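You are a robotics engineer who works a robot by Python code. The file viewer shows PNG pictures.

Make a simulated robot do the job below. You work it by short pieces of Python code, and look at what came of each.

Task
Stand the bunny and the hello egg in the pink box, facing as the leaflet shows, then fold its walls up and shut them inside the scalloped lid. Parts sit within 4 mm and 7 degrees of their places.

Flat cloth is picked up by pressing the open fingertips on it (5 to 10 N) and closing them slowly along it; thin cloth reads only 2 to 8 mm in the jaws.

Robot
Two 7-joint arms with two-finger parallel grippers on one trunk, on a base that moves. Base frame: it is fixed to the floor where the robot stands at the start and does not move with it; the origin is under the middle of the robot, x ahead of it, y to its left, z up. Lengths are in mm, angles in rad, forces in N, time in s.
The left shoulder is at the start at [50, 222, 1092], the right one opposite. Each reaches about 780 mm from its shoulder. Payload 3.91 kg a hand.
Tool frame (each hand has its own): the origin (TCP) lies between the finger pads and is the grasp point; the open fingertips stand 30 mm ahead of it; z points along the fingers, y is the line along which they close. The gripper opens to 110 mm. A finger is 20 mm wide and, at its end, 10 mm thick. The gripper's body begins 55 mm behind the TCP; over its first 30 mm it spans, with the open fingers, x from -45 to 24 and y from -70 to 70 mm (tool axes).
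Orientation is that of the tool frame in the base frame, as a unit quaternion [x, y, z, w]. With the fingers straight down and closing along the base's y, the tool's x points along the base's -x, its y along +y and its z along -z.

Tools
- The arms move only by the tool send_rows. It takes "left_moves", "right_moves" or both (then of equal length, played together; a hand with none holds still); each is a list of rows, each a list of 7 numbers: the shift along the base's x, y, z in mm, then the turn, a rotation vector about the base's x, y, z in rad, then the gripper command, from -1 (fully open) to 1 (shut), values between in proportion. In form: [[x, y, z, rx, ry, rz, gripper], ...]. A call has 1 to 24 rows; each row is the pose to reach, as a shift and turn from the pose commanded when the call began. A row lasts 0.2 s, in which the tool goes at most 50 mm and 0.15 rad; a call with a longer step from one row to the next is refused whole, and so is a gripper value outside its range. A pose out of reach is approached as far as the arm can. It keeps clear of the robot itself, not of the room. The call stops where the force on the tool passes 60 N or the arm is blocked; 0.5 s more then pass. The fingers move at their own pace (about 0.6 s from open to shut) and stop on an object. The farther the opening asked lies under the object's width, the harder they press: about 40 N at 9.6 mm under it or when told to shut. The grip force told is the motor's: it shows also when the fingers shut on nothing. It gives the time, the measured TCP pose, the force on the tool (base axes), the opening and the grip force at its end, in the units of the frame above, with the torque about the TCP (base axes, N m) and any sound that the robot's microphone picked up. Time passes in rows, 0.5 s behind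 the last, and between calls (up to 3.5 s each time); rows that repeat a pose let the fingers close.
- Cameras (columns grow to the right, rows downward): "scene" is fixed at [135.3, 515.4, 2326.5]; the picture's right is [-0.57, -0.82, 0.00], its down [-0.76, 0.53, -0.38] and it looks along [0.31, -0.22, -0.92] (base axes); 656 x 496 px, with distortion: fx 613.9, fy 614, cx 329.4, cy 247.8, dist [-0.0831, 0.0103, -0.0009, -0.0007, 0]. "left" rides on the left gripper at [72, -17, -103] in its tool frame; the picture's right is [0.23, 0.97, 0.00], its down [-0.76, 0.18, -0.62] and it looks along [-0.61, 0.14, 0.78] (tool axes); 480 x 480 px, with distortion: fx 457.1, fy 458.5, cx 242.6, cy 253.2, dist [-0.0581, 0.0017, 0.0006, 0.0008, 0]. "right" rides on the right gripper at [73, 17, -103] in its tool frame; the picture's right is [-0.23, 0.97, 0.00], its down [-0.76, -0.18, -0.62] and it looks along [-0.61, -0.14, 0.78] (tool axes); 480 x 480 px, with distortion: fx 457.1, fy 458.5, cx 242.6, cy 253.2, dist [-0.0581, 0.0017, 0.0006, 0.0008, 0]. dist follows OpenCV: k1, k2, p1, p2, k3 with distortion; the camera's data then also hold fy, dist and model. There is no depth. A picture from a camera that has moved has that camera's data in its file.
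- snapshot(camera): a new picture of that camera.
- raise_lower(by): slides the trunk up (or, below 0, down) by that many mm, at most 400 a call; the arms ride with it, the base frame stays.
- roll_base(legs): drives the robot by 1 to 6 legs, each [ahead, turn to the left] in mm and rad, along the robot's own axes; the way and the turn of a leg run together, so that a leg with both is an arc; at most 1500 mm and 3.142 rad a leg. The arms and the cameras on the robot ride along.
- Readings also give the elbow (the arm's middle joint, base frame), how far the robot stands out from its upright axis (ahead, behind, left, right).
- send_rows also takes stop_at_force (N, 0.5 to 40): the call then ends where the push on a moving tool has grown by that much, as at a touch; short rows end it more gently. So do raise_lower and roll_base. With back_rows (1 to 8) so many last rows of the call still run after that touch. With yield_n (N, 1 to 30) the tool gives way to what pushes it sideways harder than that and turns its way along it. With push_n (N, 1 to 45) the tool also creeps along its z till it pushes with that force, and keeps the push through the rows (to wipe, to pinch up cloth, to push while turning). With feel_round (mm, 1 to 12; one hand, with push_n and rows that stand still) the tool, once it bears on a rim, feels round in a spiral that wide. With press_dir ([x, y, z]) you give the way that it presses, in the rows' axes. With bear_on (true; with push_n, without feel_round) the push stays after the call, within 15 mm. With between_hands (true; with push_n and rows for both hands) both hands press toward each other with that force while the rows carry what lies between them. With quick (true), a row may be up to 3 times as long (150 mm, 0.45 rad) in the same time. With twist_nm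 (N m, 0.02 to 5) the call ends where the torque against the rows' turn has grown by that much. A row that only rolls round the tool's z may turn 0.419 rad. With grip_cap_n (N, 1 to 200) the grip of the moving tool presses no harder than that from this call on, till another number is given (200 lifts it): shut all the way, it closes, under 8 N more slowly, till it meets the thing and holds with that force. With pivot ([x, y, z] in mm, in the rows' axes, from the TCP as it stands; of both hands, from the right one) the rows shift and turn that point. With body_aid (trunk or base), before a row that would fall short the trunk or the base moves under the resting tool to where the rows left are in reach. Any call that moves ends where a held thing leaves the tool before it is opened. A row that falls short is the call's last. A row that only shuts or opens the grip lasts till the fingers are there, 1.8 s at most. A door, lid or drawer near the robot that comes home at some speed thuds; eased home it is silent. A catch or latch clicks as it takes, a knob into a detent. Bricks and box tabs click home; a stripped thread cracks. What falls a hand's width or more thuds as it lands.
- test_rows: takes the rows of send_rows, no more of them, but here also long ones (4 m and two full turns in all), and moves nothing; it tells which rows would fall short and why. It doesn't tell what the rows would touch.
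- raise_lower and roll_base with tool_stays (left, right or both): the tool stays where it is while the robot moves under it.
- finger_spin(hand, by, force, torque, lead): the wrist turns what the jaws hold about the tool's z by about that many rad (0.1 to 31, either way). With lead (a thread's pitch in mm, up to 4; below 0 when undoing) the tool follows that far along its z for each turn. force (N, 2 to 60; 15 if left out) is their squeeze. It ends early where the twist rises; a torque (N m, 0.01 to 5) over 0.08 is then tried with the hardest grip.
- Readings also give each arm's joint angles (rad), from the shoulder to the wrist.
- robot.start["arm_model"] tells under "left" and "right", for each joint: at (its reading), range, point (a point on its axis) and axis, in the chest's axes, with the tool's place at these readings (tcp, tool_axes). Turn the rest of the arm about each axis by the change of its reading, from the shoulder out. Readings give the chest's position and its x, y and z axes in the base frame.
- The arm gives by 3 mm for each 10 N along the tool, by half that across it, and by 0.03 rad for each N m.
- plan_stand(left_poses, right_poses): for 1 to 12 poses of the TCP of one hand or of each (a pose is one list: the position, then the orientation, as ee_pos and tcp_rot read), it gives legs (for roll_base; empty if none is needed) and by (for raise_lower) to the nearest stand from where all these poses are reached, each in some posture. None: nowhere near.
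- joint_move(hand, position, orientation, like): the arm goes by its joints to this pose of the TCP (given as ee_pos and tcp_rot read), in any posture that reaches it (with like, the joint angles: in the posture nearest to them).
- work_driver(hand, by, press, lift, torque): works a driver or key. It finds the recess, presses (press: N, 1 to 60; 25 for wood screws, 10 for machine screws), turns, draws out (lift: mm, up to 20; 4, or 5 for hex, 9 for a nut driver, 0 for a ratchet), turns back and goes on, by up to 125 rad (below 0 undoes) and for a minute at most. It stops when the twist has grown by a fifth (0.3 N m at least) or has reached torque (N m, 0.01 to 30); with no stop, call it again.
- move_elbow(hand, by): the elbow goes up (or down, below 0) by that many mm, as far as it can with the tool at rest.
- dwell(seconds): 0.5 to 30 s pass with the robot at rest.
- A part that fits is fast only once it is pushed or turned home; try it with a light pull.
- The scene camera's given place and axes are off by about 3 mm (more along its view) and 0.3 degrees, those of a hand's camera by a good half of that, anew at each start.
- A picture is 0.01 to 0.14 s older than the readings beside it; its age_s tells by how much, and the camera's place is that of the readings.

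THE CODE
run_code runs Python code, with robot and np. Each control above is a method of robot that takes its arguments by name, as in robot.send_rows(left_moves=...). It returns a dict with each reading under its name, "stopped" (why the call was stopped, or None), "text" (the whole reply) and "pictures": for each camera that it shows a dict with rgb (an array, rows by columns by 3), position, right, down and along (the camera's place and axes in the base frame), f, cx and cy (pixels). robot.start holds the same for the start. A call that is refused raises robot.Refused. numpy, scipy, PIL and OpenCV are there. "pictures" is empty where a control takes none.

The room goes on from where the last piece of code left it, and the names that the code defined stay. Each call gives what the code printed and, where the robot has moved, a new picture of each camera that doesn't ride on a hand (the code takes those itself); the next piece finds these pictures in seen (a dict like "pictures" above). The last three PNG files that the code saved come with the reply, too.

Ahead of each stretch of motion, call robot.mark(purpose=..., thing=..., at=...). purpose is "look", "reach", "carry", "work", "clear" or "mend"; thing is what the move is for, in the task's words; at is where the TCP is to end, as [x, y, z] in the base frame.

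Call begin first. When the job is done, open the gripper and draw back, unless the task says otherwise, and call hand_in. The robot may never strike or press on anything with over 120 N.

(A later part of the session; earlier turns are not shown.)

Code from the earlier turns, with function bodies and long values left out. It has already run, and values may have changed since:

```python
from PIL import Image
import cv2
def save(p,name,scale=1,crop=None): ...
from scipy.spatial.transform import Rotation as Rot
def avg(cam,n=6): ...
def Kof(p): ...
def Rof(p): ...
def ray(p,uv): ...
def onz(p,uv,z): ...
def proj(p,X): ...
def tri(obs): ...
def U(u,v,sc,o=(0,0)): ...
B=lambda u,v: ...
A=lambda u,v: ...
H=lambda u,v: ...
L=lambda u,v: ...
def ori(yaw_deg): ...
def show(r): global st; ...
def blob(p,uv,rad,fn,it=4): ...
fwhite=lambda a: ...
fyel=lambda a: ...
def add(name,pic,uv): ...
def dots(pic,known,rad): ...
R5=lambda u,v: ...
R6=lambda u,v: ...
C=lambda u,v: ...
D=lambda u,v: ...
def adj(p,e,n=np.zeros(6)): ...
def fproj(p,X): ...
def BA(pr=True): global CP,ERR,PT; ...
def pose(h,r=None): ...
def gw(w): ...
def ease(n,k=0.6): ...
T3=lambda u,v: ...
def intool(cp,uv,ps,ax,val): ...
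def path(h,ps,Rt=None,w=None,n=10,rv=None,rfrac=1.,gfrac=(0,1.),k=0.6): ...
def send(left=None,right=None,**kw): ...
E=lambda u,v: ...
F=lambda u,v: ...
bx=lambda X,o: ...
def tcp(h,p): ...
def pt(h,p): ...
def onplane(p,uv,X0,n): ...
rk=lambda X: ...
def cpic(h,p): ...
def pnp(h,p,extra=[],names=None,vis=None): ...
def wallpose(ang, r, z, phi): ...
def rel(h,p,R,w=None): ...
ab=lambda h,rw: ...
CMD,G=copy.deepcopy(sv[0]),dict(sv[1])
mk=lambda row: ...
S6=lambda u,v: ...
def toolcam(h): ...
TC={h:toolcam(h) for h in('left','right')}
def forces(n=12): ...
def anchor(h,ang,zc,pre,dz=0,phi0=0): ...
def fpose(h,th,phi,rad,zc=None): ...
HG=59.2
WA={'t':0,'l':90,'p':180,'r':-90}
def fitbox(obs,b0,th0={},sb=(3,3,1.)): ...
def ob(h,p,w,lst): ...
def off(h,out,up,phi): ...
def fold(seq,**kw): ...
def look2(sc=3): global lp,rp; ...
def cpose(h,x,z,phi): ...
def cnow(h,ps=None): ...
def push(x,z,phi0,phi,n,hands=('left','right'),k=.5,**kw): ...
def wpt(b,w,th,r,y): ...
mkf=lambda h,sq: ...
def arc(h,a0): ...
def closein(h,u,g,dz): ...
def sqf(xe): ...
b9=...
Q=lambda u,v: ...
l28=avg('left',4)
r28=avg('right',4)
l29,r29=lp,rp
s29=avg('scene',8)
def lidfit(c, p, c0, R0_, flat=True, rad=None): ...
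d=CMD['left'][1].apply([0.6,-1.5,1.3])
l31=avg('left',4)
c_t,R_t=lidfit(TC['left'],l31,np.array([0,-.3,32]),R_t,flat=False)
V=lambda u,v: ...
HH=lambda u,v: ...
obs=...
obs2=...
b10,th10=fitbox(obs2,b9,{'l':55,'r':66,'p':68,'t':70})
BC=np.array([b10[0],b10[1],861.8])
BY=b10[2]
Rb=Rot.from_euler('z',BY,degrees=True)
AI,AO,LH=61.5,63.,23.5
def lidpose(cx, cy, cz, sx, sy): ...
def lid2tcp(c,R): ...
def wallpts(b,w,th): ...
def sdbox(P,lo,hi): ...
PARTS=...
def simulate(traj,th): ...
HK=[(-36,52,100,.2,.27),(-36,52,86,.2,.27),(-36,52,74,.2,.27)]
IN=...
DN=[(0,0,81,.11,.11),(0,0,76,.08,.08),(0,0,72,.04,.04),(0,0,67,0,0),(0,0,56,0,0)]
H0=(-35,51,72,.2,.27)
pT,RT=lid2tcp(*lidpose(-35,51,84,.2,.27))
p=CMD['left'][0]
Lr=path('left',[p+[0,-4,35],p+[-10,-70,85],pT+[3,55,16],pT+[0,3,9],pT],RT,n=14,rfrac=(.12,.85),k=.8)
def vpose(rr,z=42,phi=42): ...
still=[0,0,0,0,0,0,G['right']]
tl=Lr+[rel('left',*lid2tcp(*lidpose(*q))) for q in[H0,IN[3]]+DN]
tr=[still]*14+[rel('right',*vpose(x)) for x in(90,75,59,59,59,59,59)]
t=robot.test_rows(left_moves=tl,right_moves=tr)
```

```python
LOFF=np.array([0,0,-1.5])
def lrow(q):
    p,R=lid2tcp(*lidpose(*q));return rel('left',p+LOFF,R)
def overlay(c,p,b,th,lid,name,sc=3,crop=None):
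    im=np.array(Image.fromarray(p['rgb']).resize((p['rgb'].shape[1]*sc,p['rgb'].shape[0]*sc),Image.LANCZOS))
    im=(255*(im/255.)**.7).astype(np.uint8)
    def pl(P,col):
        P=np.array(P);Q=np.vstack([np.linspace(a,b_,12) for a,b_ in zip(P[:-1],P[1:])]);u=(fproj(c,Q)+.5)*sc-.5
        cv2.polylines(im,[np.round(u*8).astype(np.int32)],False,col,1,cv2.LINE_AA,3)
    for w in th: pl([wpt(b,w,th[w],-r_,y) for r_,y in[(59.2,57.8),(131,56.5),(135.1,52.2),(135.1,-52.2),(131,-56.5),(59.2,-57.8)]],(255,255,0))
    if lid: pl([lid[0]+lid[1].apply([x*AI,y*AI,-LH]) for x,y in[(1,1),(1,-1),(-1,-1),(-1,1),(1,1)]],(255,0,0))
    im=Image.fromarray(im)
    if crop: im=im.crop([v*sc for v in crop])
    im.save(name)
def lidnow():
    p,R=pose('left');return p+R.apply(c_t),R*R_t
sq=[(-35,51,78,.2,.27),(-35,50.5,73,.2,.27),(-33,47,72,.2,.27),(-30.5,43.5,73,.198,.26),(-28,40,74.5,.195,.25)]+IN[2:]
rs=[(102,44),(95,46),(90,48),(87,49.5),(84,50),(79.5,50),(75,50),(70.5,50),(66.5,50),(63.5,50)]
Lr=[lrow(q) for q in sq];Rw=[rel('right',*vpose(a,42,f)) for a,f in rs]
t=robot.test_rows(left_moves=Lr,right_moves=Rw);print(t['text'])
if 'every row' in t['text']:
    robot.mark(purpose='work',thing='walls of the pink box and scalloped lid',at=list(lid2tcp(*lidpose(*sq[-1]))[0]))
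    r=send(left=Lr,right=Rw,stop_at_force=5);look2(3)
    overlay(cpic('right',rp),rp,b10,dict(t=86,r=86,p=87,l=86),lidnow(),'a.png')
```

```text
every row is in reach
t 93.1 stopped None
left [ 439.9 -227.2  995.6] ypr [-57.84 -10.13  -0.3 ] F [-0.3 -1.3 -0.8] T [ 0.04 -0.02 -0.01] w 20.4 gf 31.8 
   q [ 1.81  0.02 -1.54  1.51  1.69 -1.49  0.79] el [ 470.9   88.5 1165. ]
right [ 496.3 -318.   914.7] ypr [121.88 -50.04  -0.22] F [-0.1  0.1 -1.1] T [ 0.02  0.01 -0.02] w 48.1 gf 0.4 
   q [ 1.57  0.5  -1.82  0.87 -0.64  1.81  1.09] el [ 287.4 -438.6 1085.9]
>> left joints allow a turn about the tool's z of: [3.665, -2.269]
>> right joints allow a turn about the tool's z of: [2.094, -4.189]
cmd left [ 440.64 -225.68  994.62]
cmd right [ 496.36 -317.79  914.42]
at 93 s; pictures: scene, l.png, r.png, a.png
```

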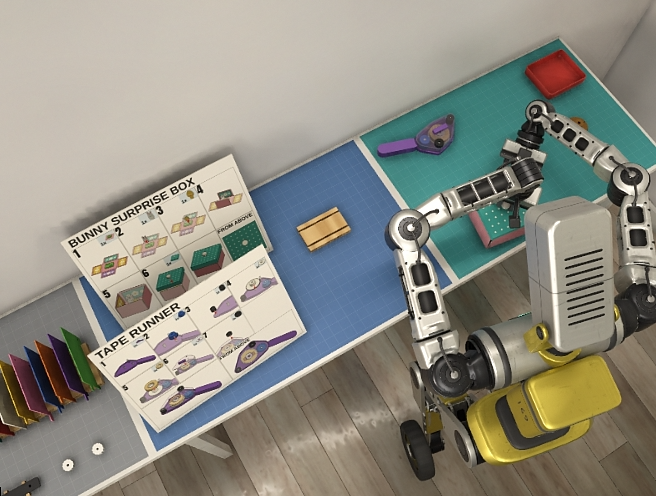

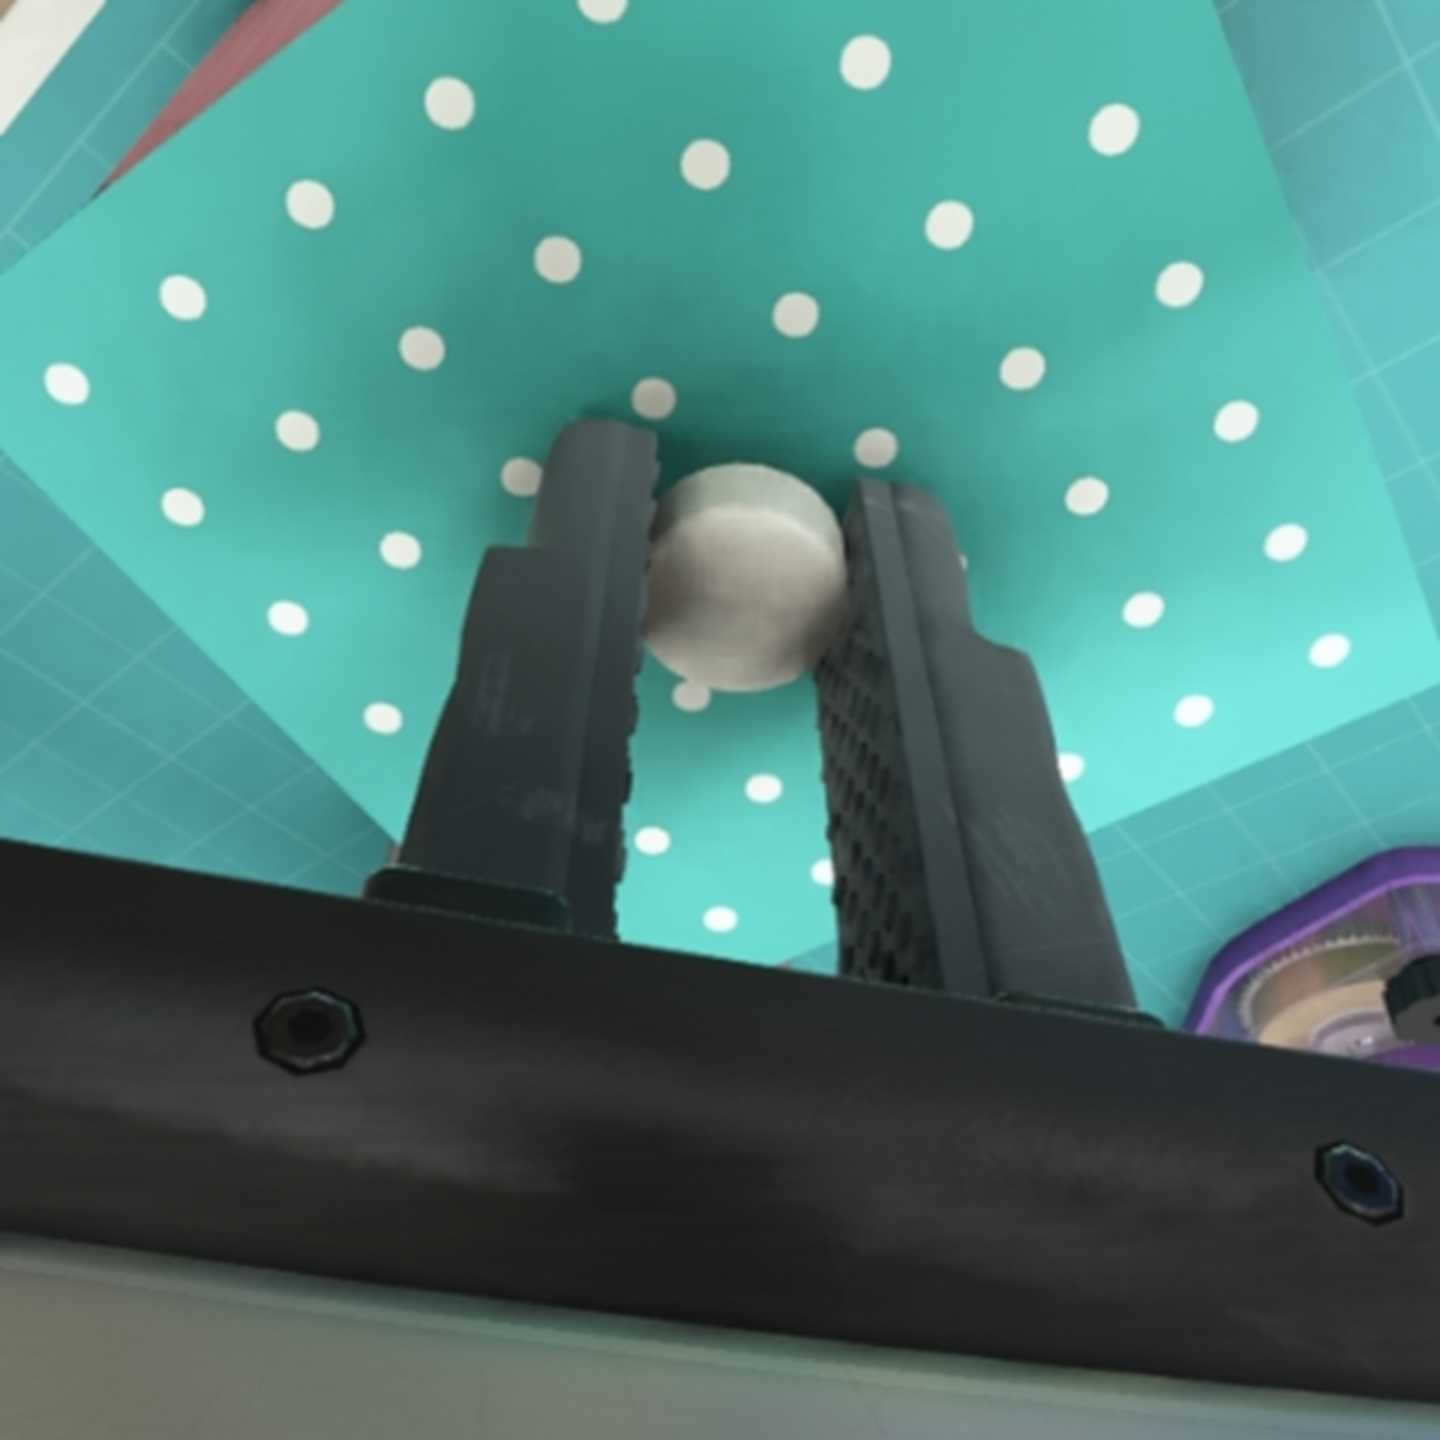

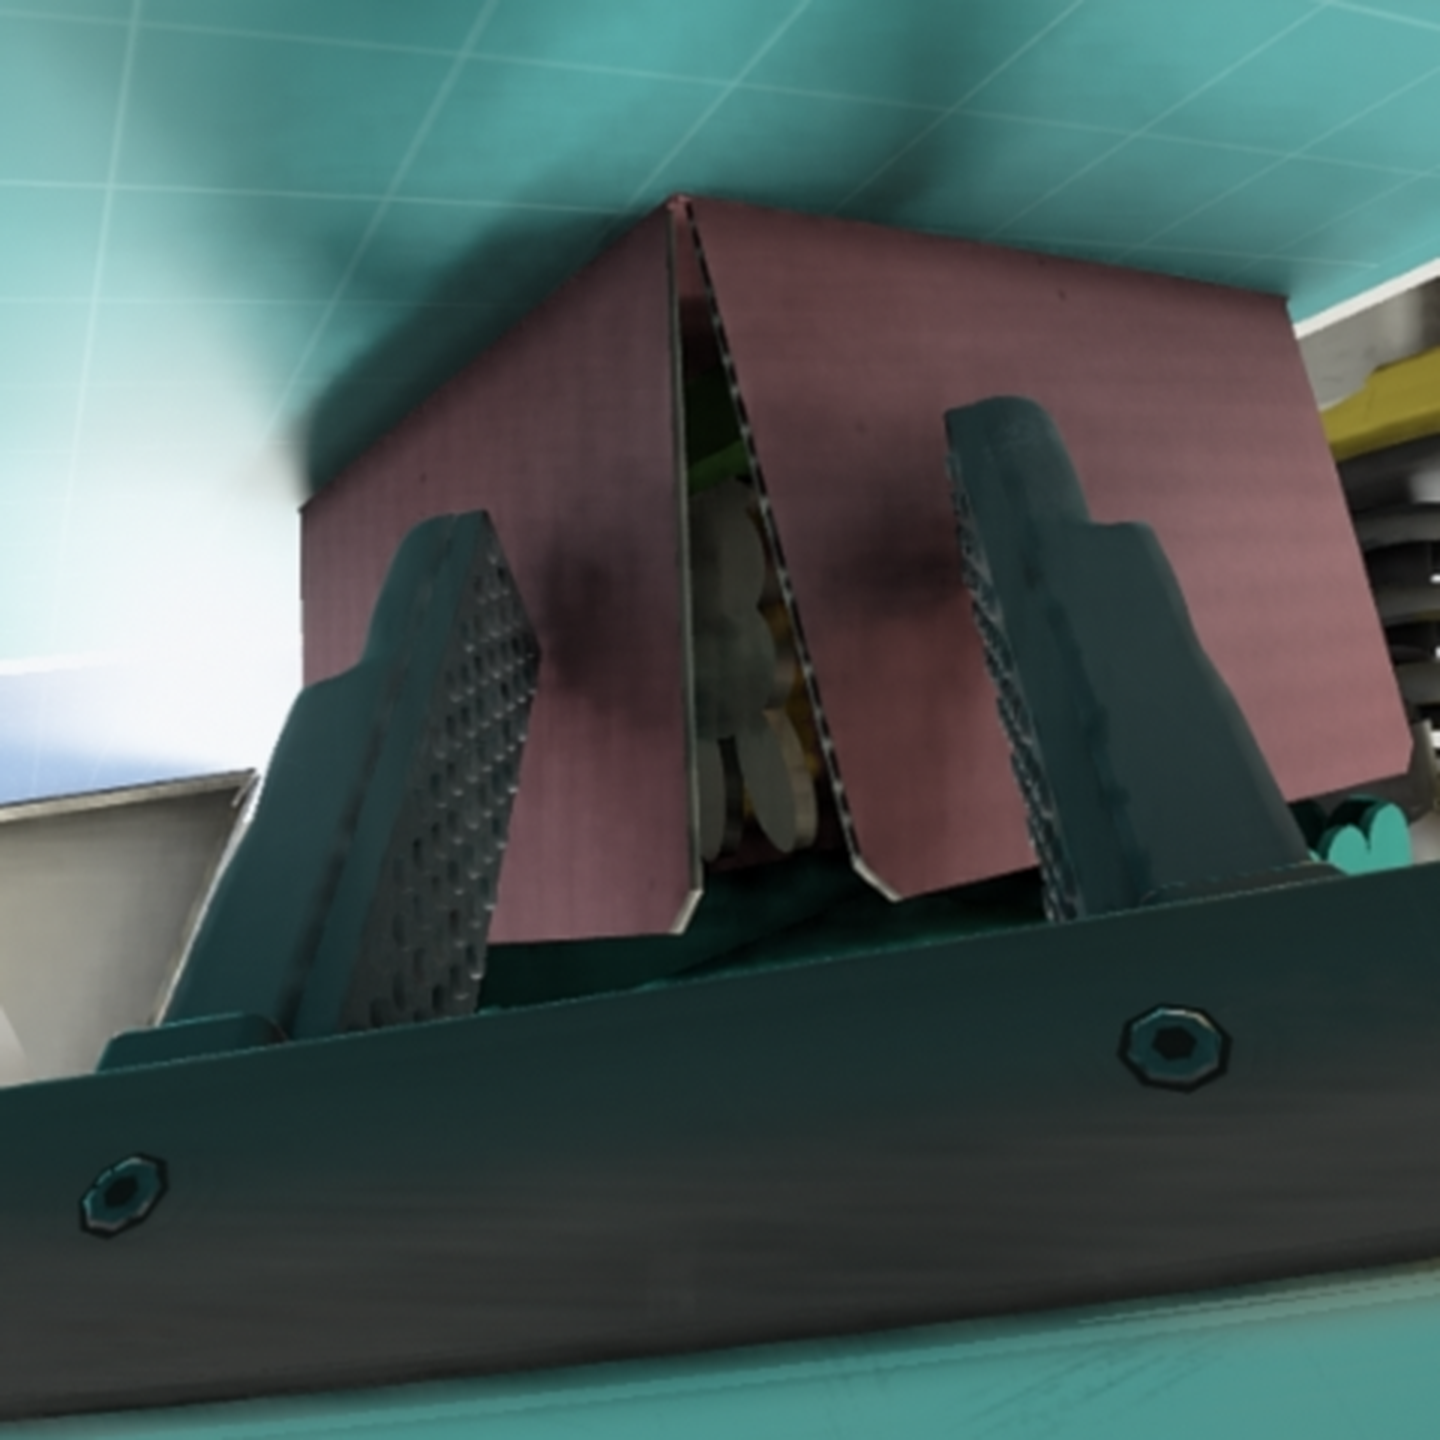

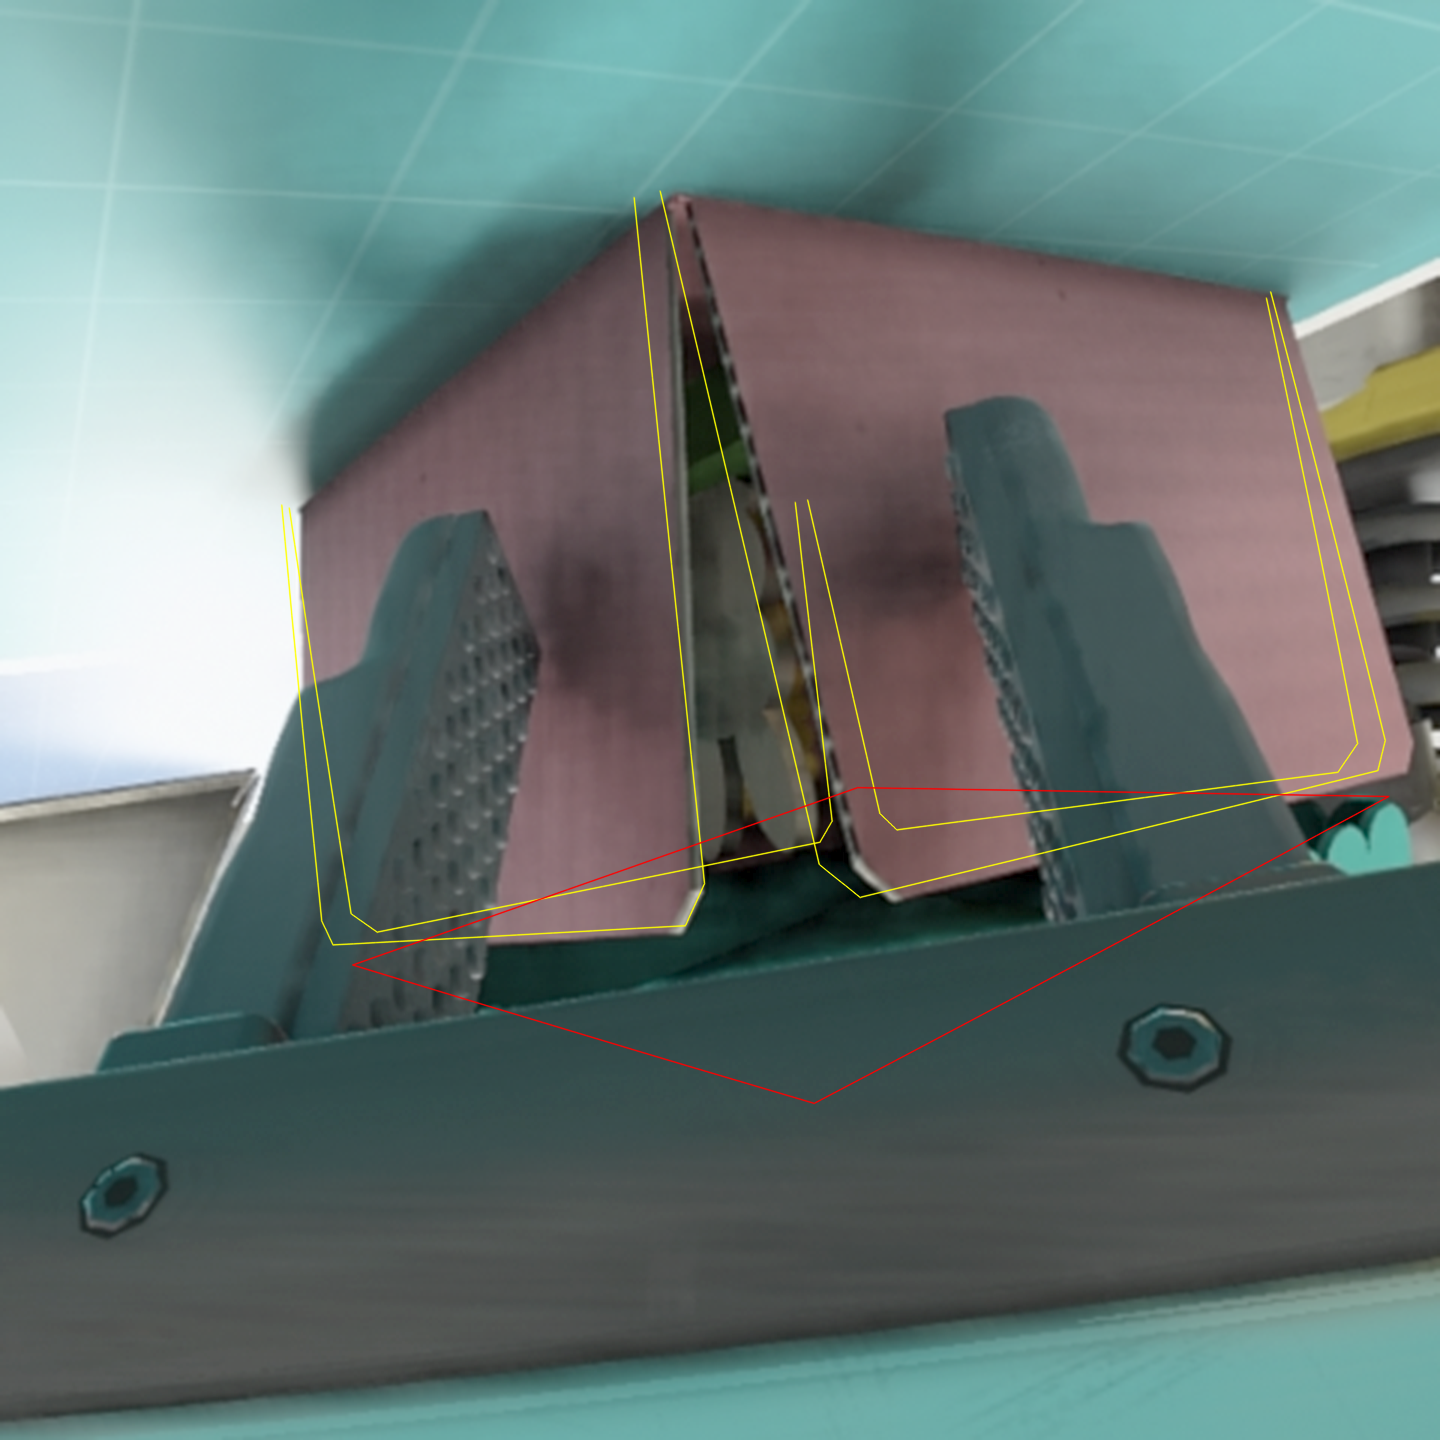

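```python
l32,r32=lp,rp;s32=avg('scene',8);save(s32,'a.png',14,(455,185,545,260))
b11,th11=fitbox(ob('right',rp,'t',[(-131,-56.5,T3(694,886)),(-135.1,-52.2,T3(675,932)),(-59.2,-57.8,T3(665,203)),(-59.2,57.8,T3(301,510))])+ob('right',rp,'r',[(-131,56.5,T3(860,855)),(-135.1,52.2,T3(904,898)),(-59.2,57.8,T3(691,196)),(-59.2,-57.8,T3(1285,297)),(-131,-56.5,T3(1413,739)),(-135.1,-52.2,T3(1407,771))]),b10,{'t':83,'r':85})
print(bx([b11[0],b11[1],0],BC))
c,R=lidnow();print(bx(c-R.apply([0,0,LH]),BC),(Rb.inv()*R).as_euler('ZYX',degrees=True))
a,R_=lidfit(CP['s0'],s32,c,R,rad=3);print(bx(a,c))
ps=pose('right')
for s_ in(1,-1):print(bx(ps[0]+ps[1].apply([-10,s_*24.05,30]),[b11[0],b11[1],860.8]))
print([(w,59.8+42/np.tan(np.radians(th11[w]))) for w in th11])
```

```text
box [ 444.26 -238.94  -13.2 ] {'r': np.float64(84.42), 't': np.float64(82.05)} maxres 3.6701286603076255
[  -2.92   -0.71 -861.8 ]
[-3.36  2.21 79.5 ] [ 0.48 -7.09 -7.28]
10 dots, rms 0.08056269988147896
[0.28 1.86 0.  ]
[ 30.83 -61.27  42.24]
[ 64.95 -27.37  42.36]
[('r', np.float64(63.903334797961165)), ('t', np.float64(65.66534377854651))]
at 93 s; pictures: a.png
```

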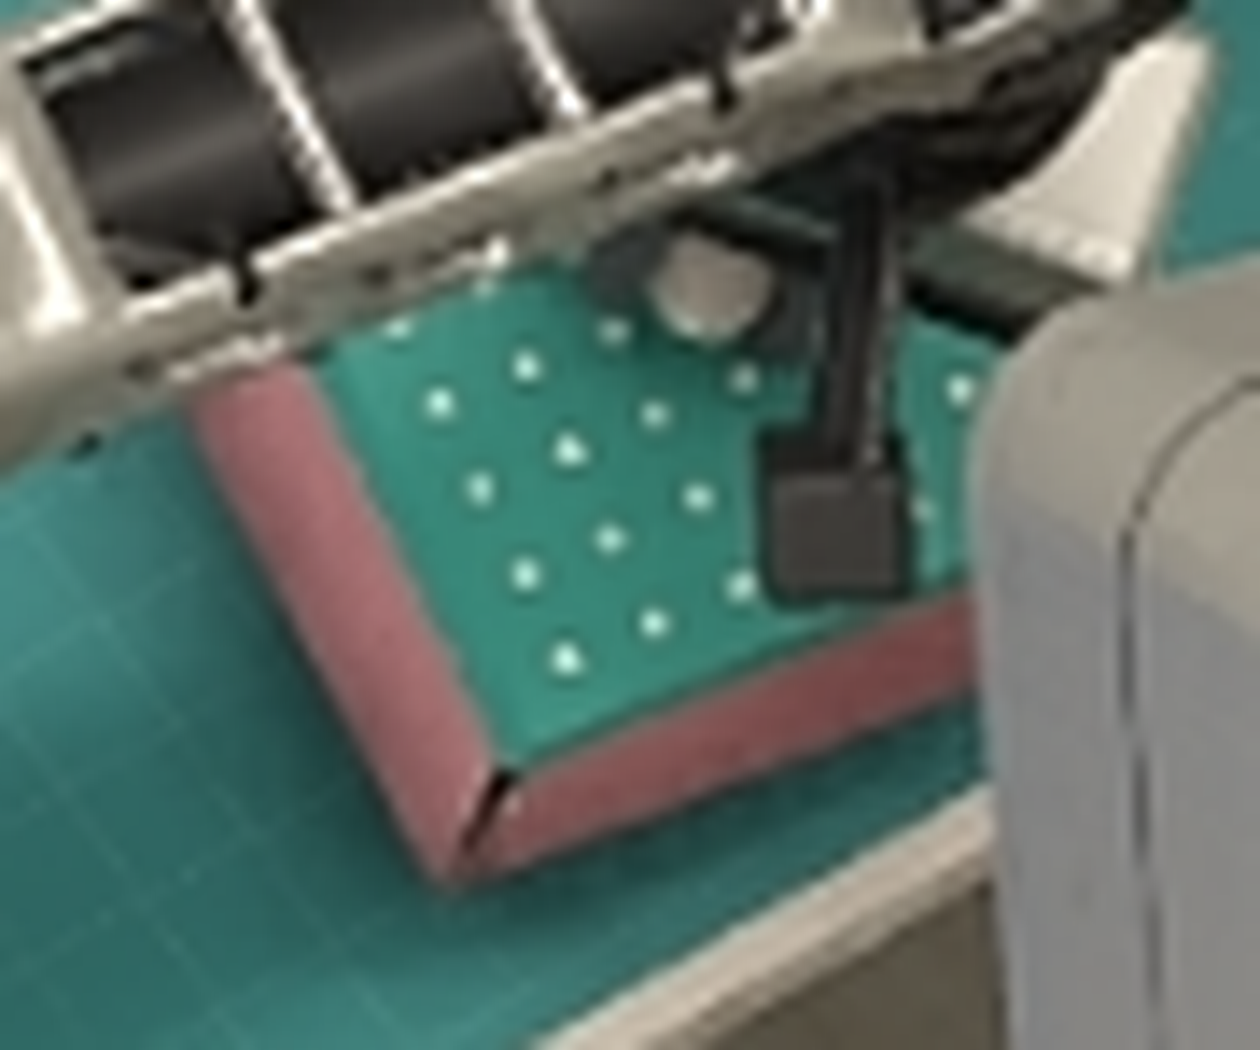

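```python
sq=[(-2.8,2.5,81,.12,.12),(-2.5,0.8,80.5,.115,.115),(-2.3,-0.4,80,.11,.11)]
d=Rb.apply([-3.3,2.4,0])
Rw=[[*(d*f),0,0,0,gw(w)] for f,w in((.4,44.5),(.8,40.5),(1,40.5))]
robot.mark(purpose='work',thing='walls of the pink box and scalloped lid',at=list(lid2tcp(*lidpose(*sq[-1]))[0]))
r=send(left=[lrow(q) for q in sq],right=Rw,stop_at_force=5);look2(3)
sp=avg('scene',8);save(sp,'a.png',14,(455,185,545,260))
```

```text
t 94.1 stopped None
left [ 440.5 -232.   994.8] ypr [-57.88  -8.58  -0.36] F [-0.1  0.5  0.5] T [0.03 0.   0.03] w 20.4 gf 31.2 
   q [ 1.81 -0.01 -1.54  1.46  1.7  -1.51  0.77] el [ 465.4   78.3 1164.2]
right [ 493.  -317.   915.8] ypr [121.94 -50.18  -0.46] F [1.3 0.2 0. ] T [0.01 0.01 0.01] w 39.9 gf 0.2 
   q [ 1.57  0.51 -1.82  0.9  -0.64  1.79  1.1 ] el [ 287.9 -441.5 1089.7]
>> left joints allow a turn about the tool's z of: [3.665, -2.269]
>> right joints allow a turn about the tool's z of: [2.094, -4.189]
cmd left [ 440.92 -231.08  993.81]
cmd right [ 493.69 -314.71  914.42]
at 94 s; pictures: scene, l.png, r.png, a.png
```

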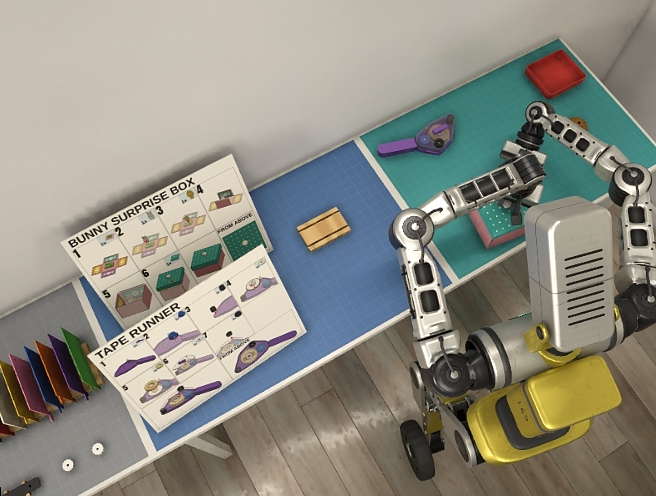

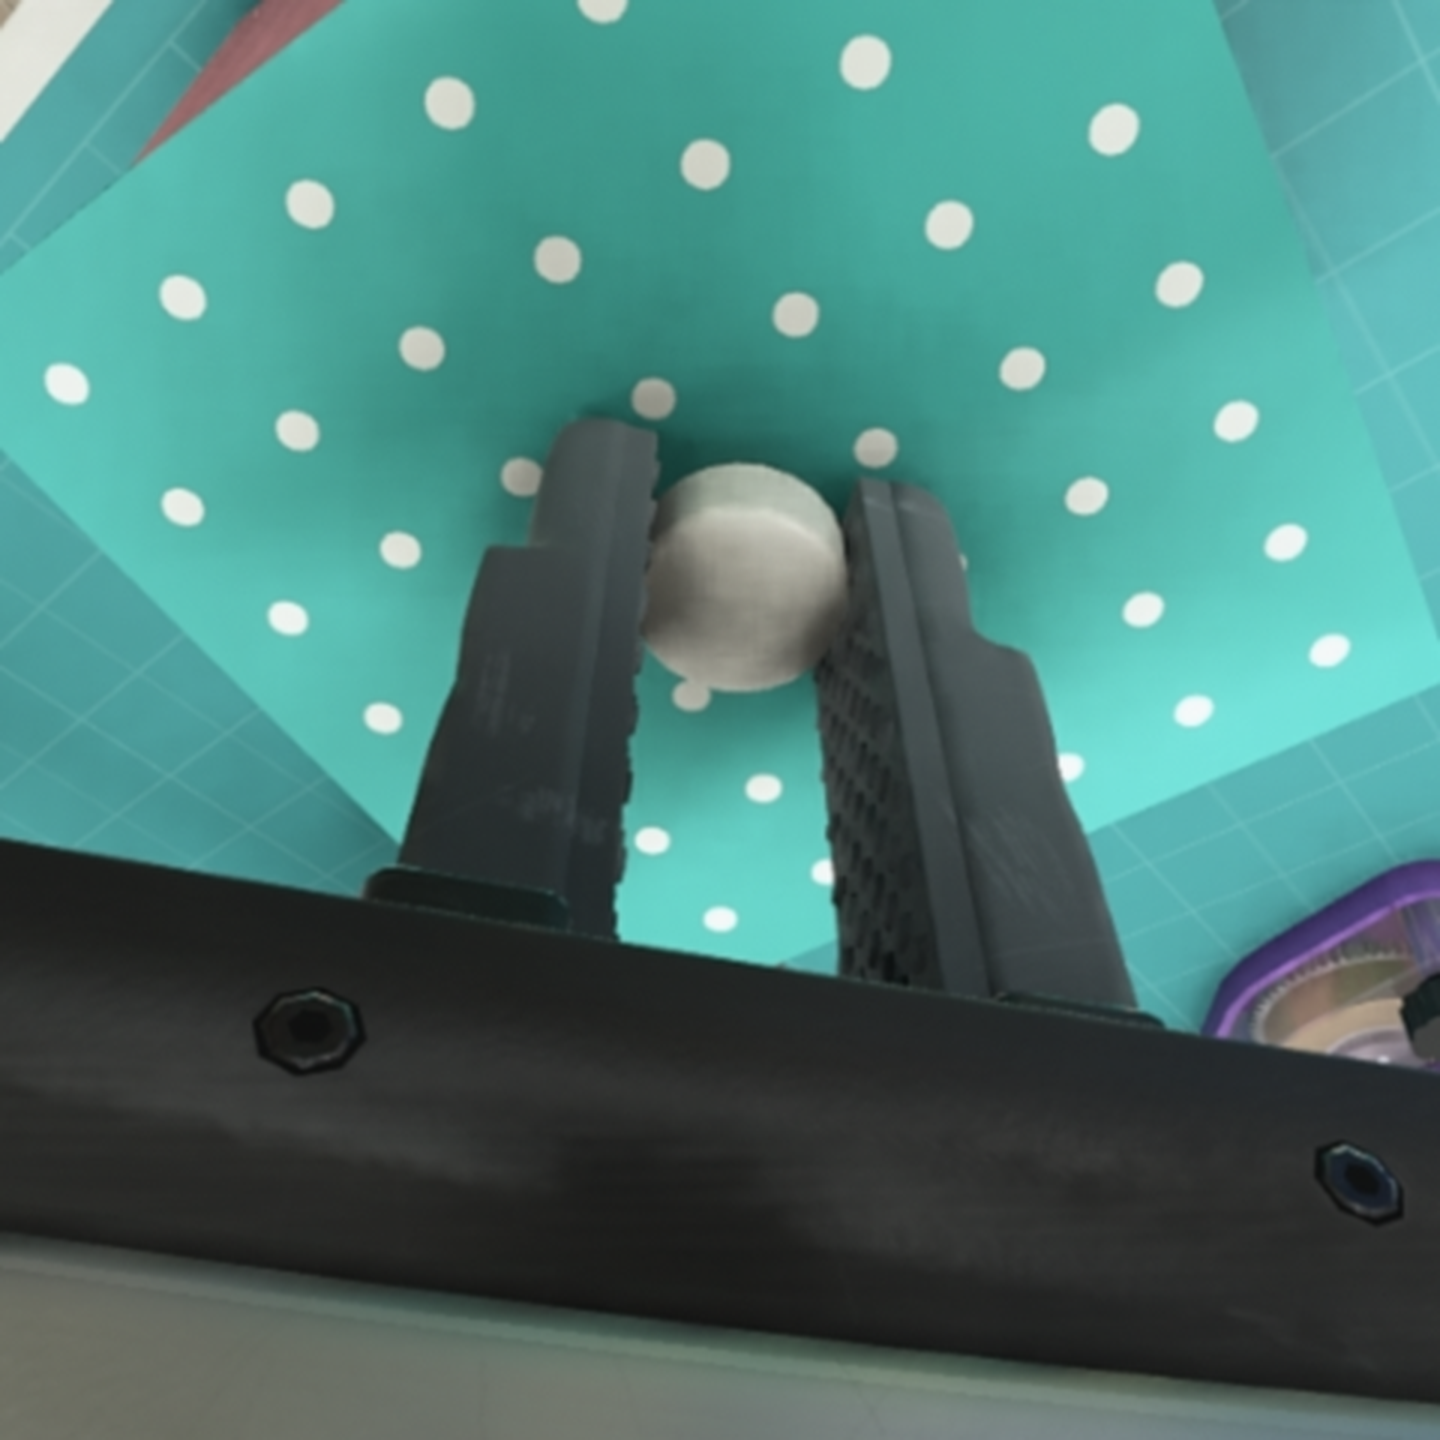

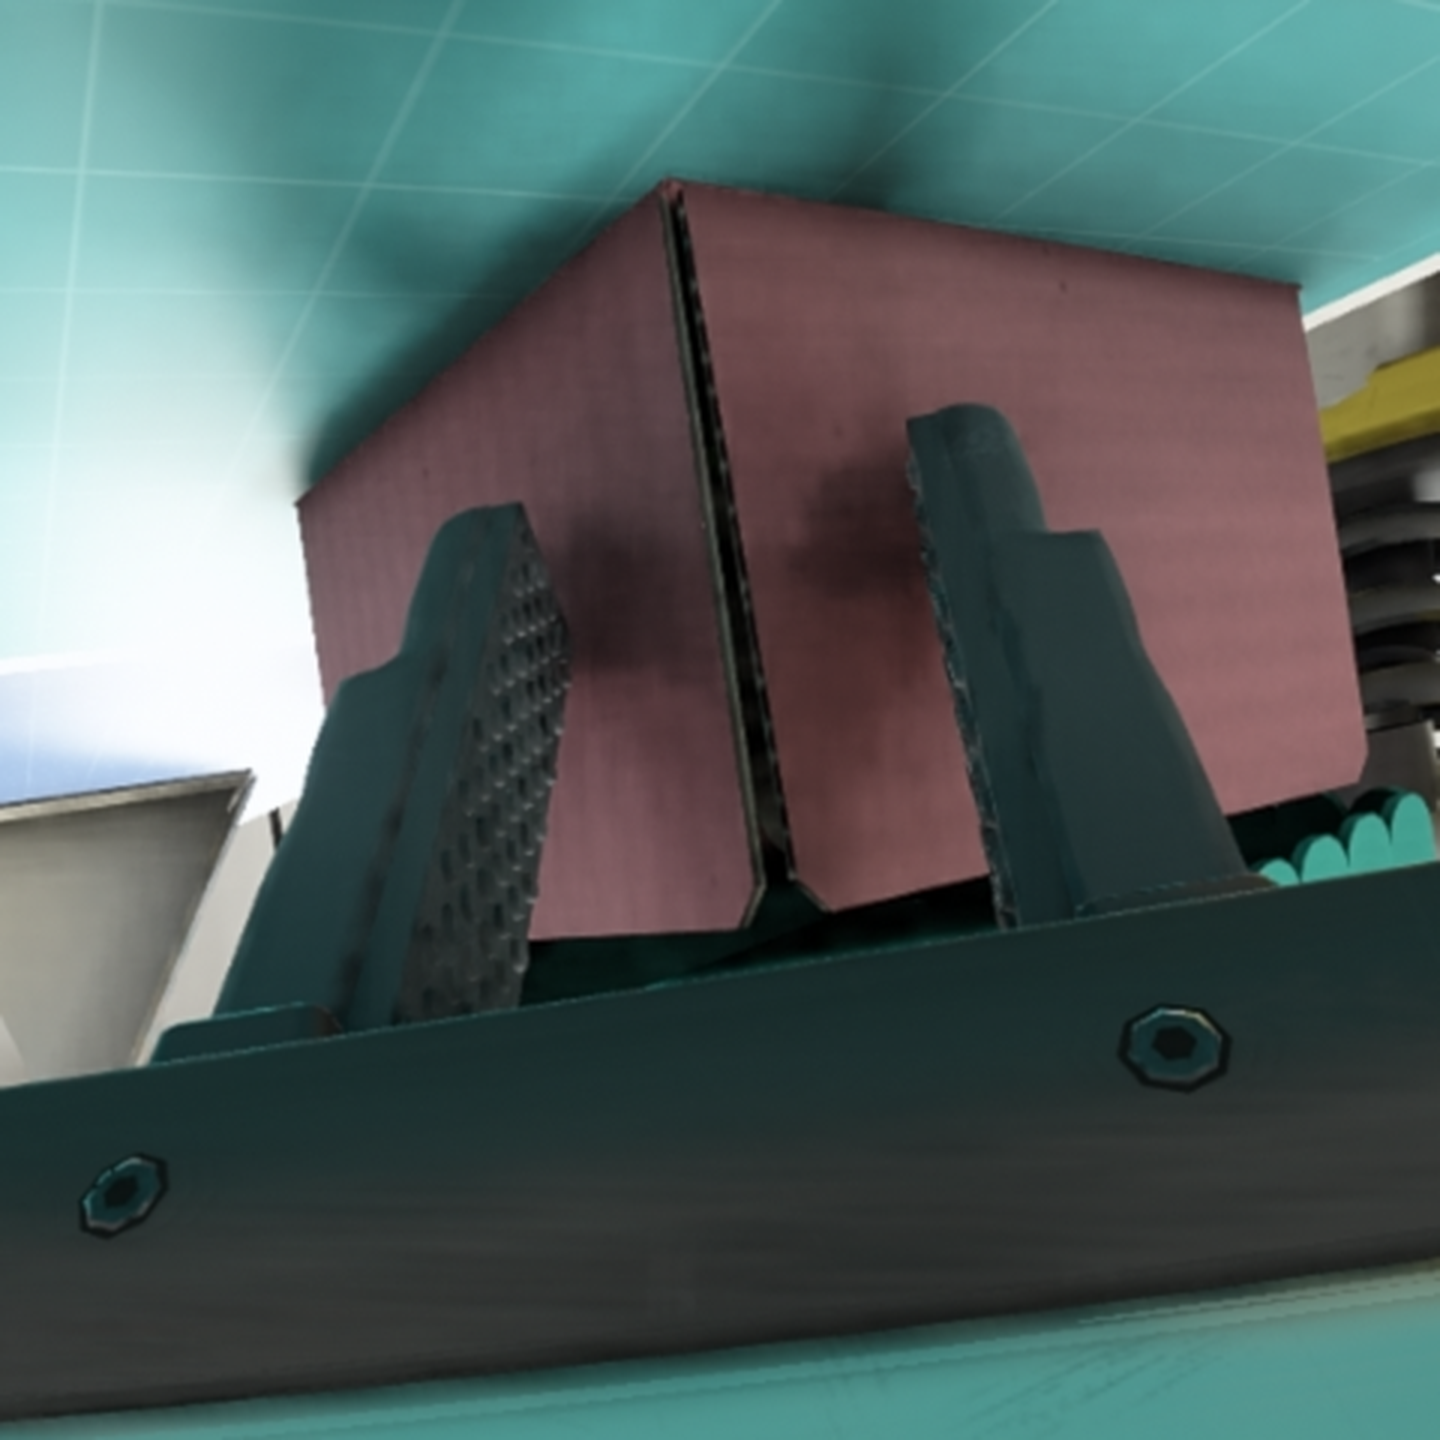

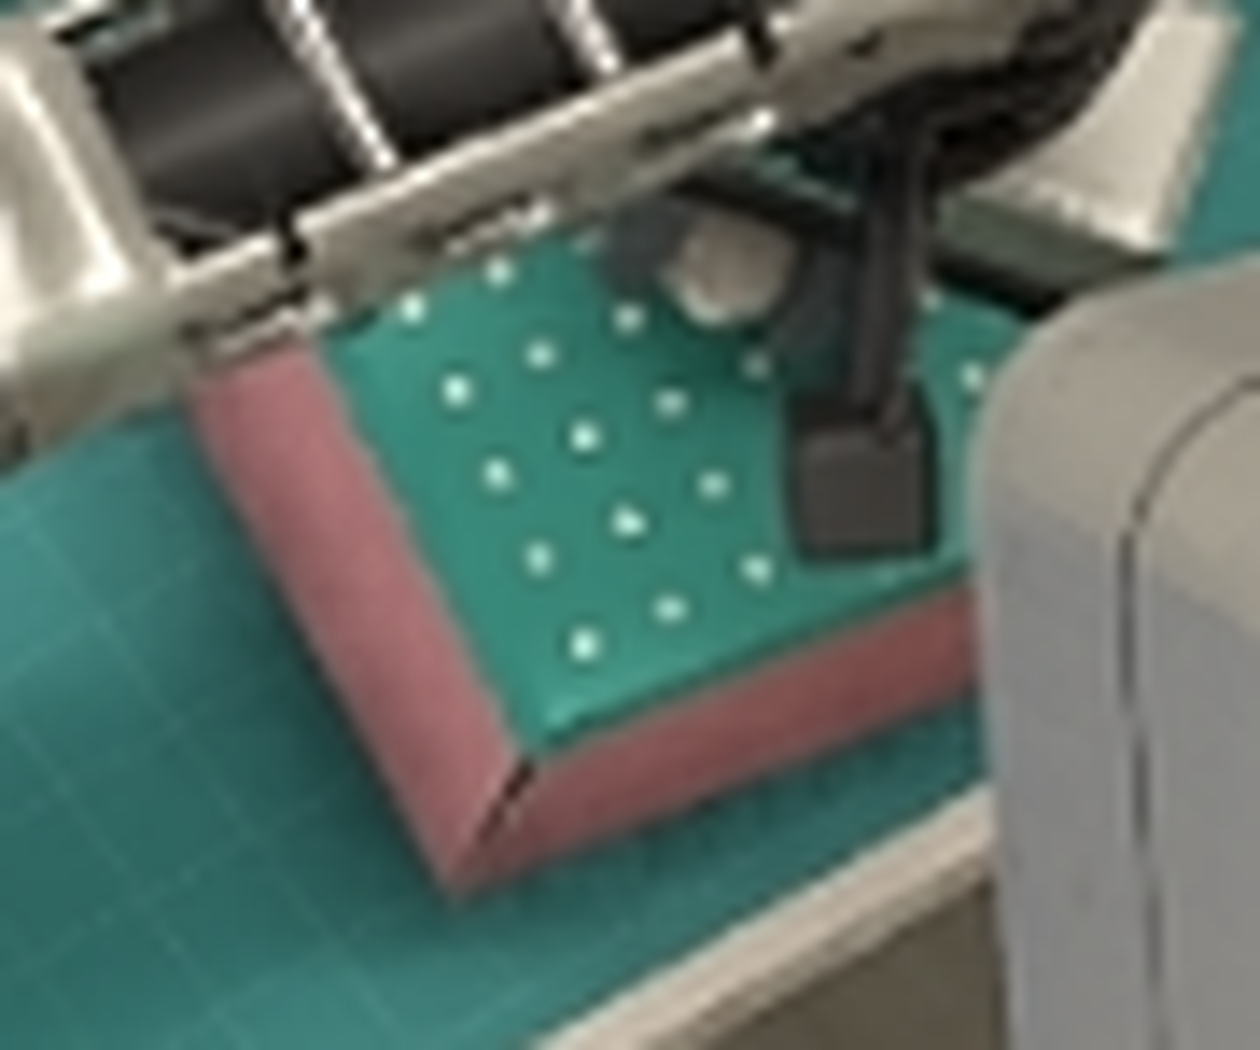

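```python
l33,r33,s33=lp,rp,sp
b12,th12=fitbox(ob('right',rp,'t',[(-131,-56.5,T3(755,880)),(-135.1,-52.2,T3(739,928)),(-59.2,-57.8,T3(657,186)),(-59.2,57.8,T3(297,503))])+ob('right',rp,'r',[(-131,56.5,T3(795,875)),(-135.1,52.2,T3(833,910)),(-59.2,57.8,T3(683,181)),(-59.2,-57.8,T3(1298,287)),(-131,-56.5,T3(1368,750)),(-135.1,-52.2,T3(1360,780))]),b11,{'t':90,'r':90})
O=np.array([b12[0],b12[1],860.8]);print(bx(O,BC))
c,R=lidnow();print('lid by arm',bx(c-R.apply([0,0,LH]),O),(Rb.inv()*R).as_euler('ZYX',degrees=True))
a,R_=lidfit(CP['s0'],sp,c,R,rad=3);print('lid by scene',bx(a-R.apply([0,0,LH]),O))
for cc in(c,a):
    for w in'tr':print(w,[R.inv().apply(wpt(b12,w,th12[w],-135.1,y)-cc) for y in(52.2,-52.2)])
overlay(cpic('right',rp),rp,b12,dict(th12,p=90,l=90),(c,R),'a.png')
overlay(cpic('right',rp),rp,b12,dict(th12,p=90,l=90),(c,R),'b.png',12,(390,220,480,310))
```

```text
box [ 443.75 -239.39  -12.64] {'r': np.float64(92.21), 't': np.float64(88.86)} maxres 1.983978816484182
[-3.31 -1.26 -1.  ]
lid by arm [ 0.54 -0.08 79.46] [ 0.3  -5.96 -6.22]
11 dots, rms 0.06703799641753473
lid by scene [ 1.15  1.74 79.46]
t [array([ 59.93,  53.21, -27.62]), array([ 60.22, -50.57, -38.96])]
r [array([ 51.17, -55.35, -38.53]), array([-52.67, -56.81, -27.79])]
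t [array([ 59.31,  51.4 , -27.75]), array([ 59.6 , -52.38, -39.09])]
r [array([ 50.55, -57.15, -38.67]), array([-53.28, -58.62, -27.92])]
at 94 s; pictures: a.png, b.png
```

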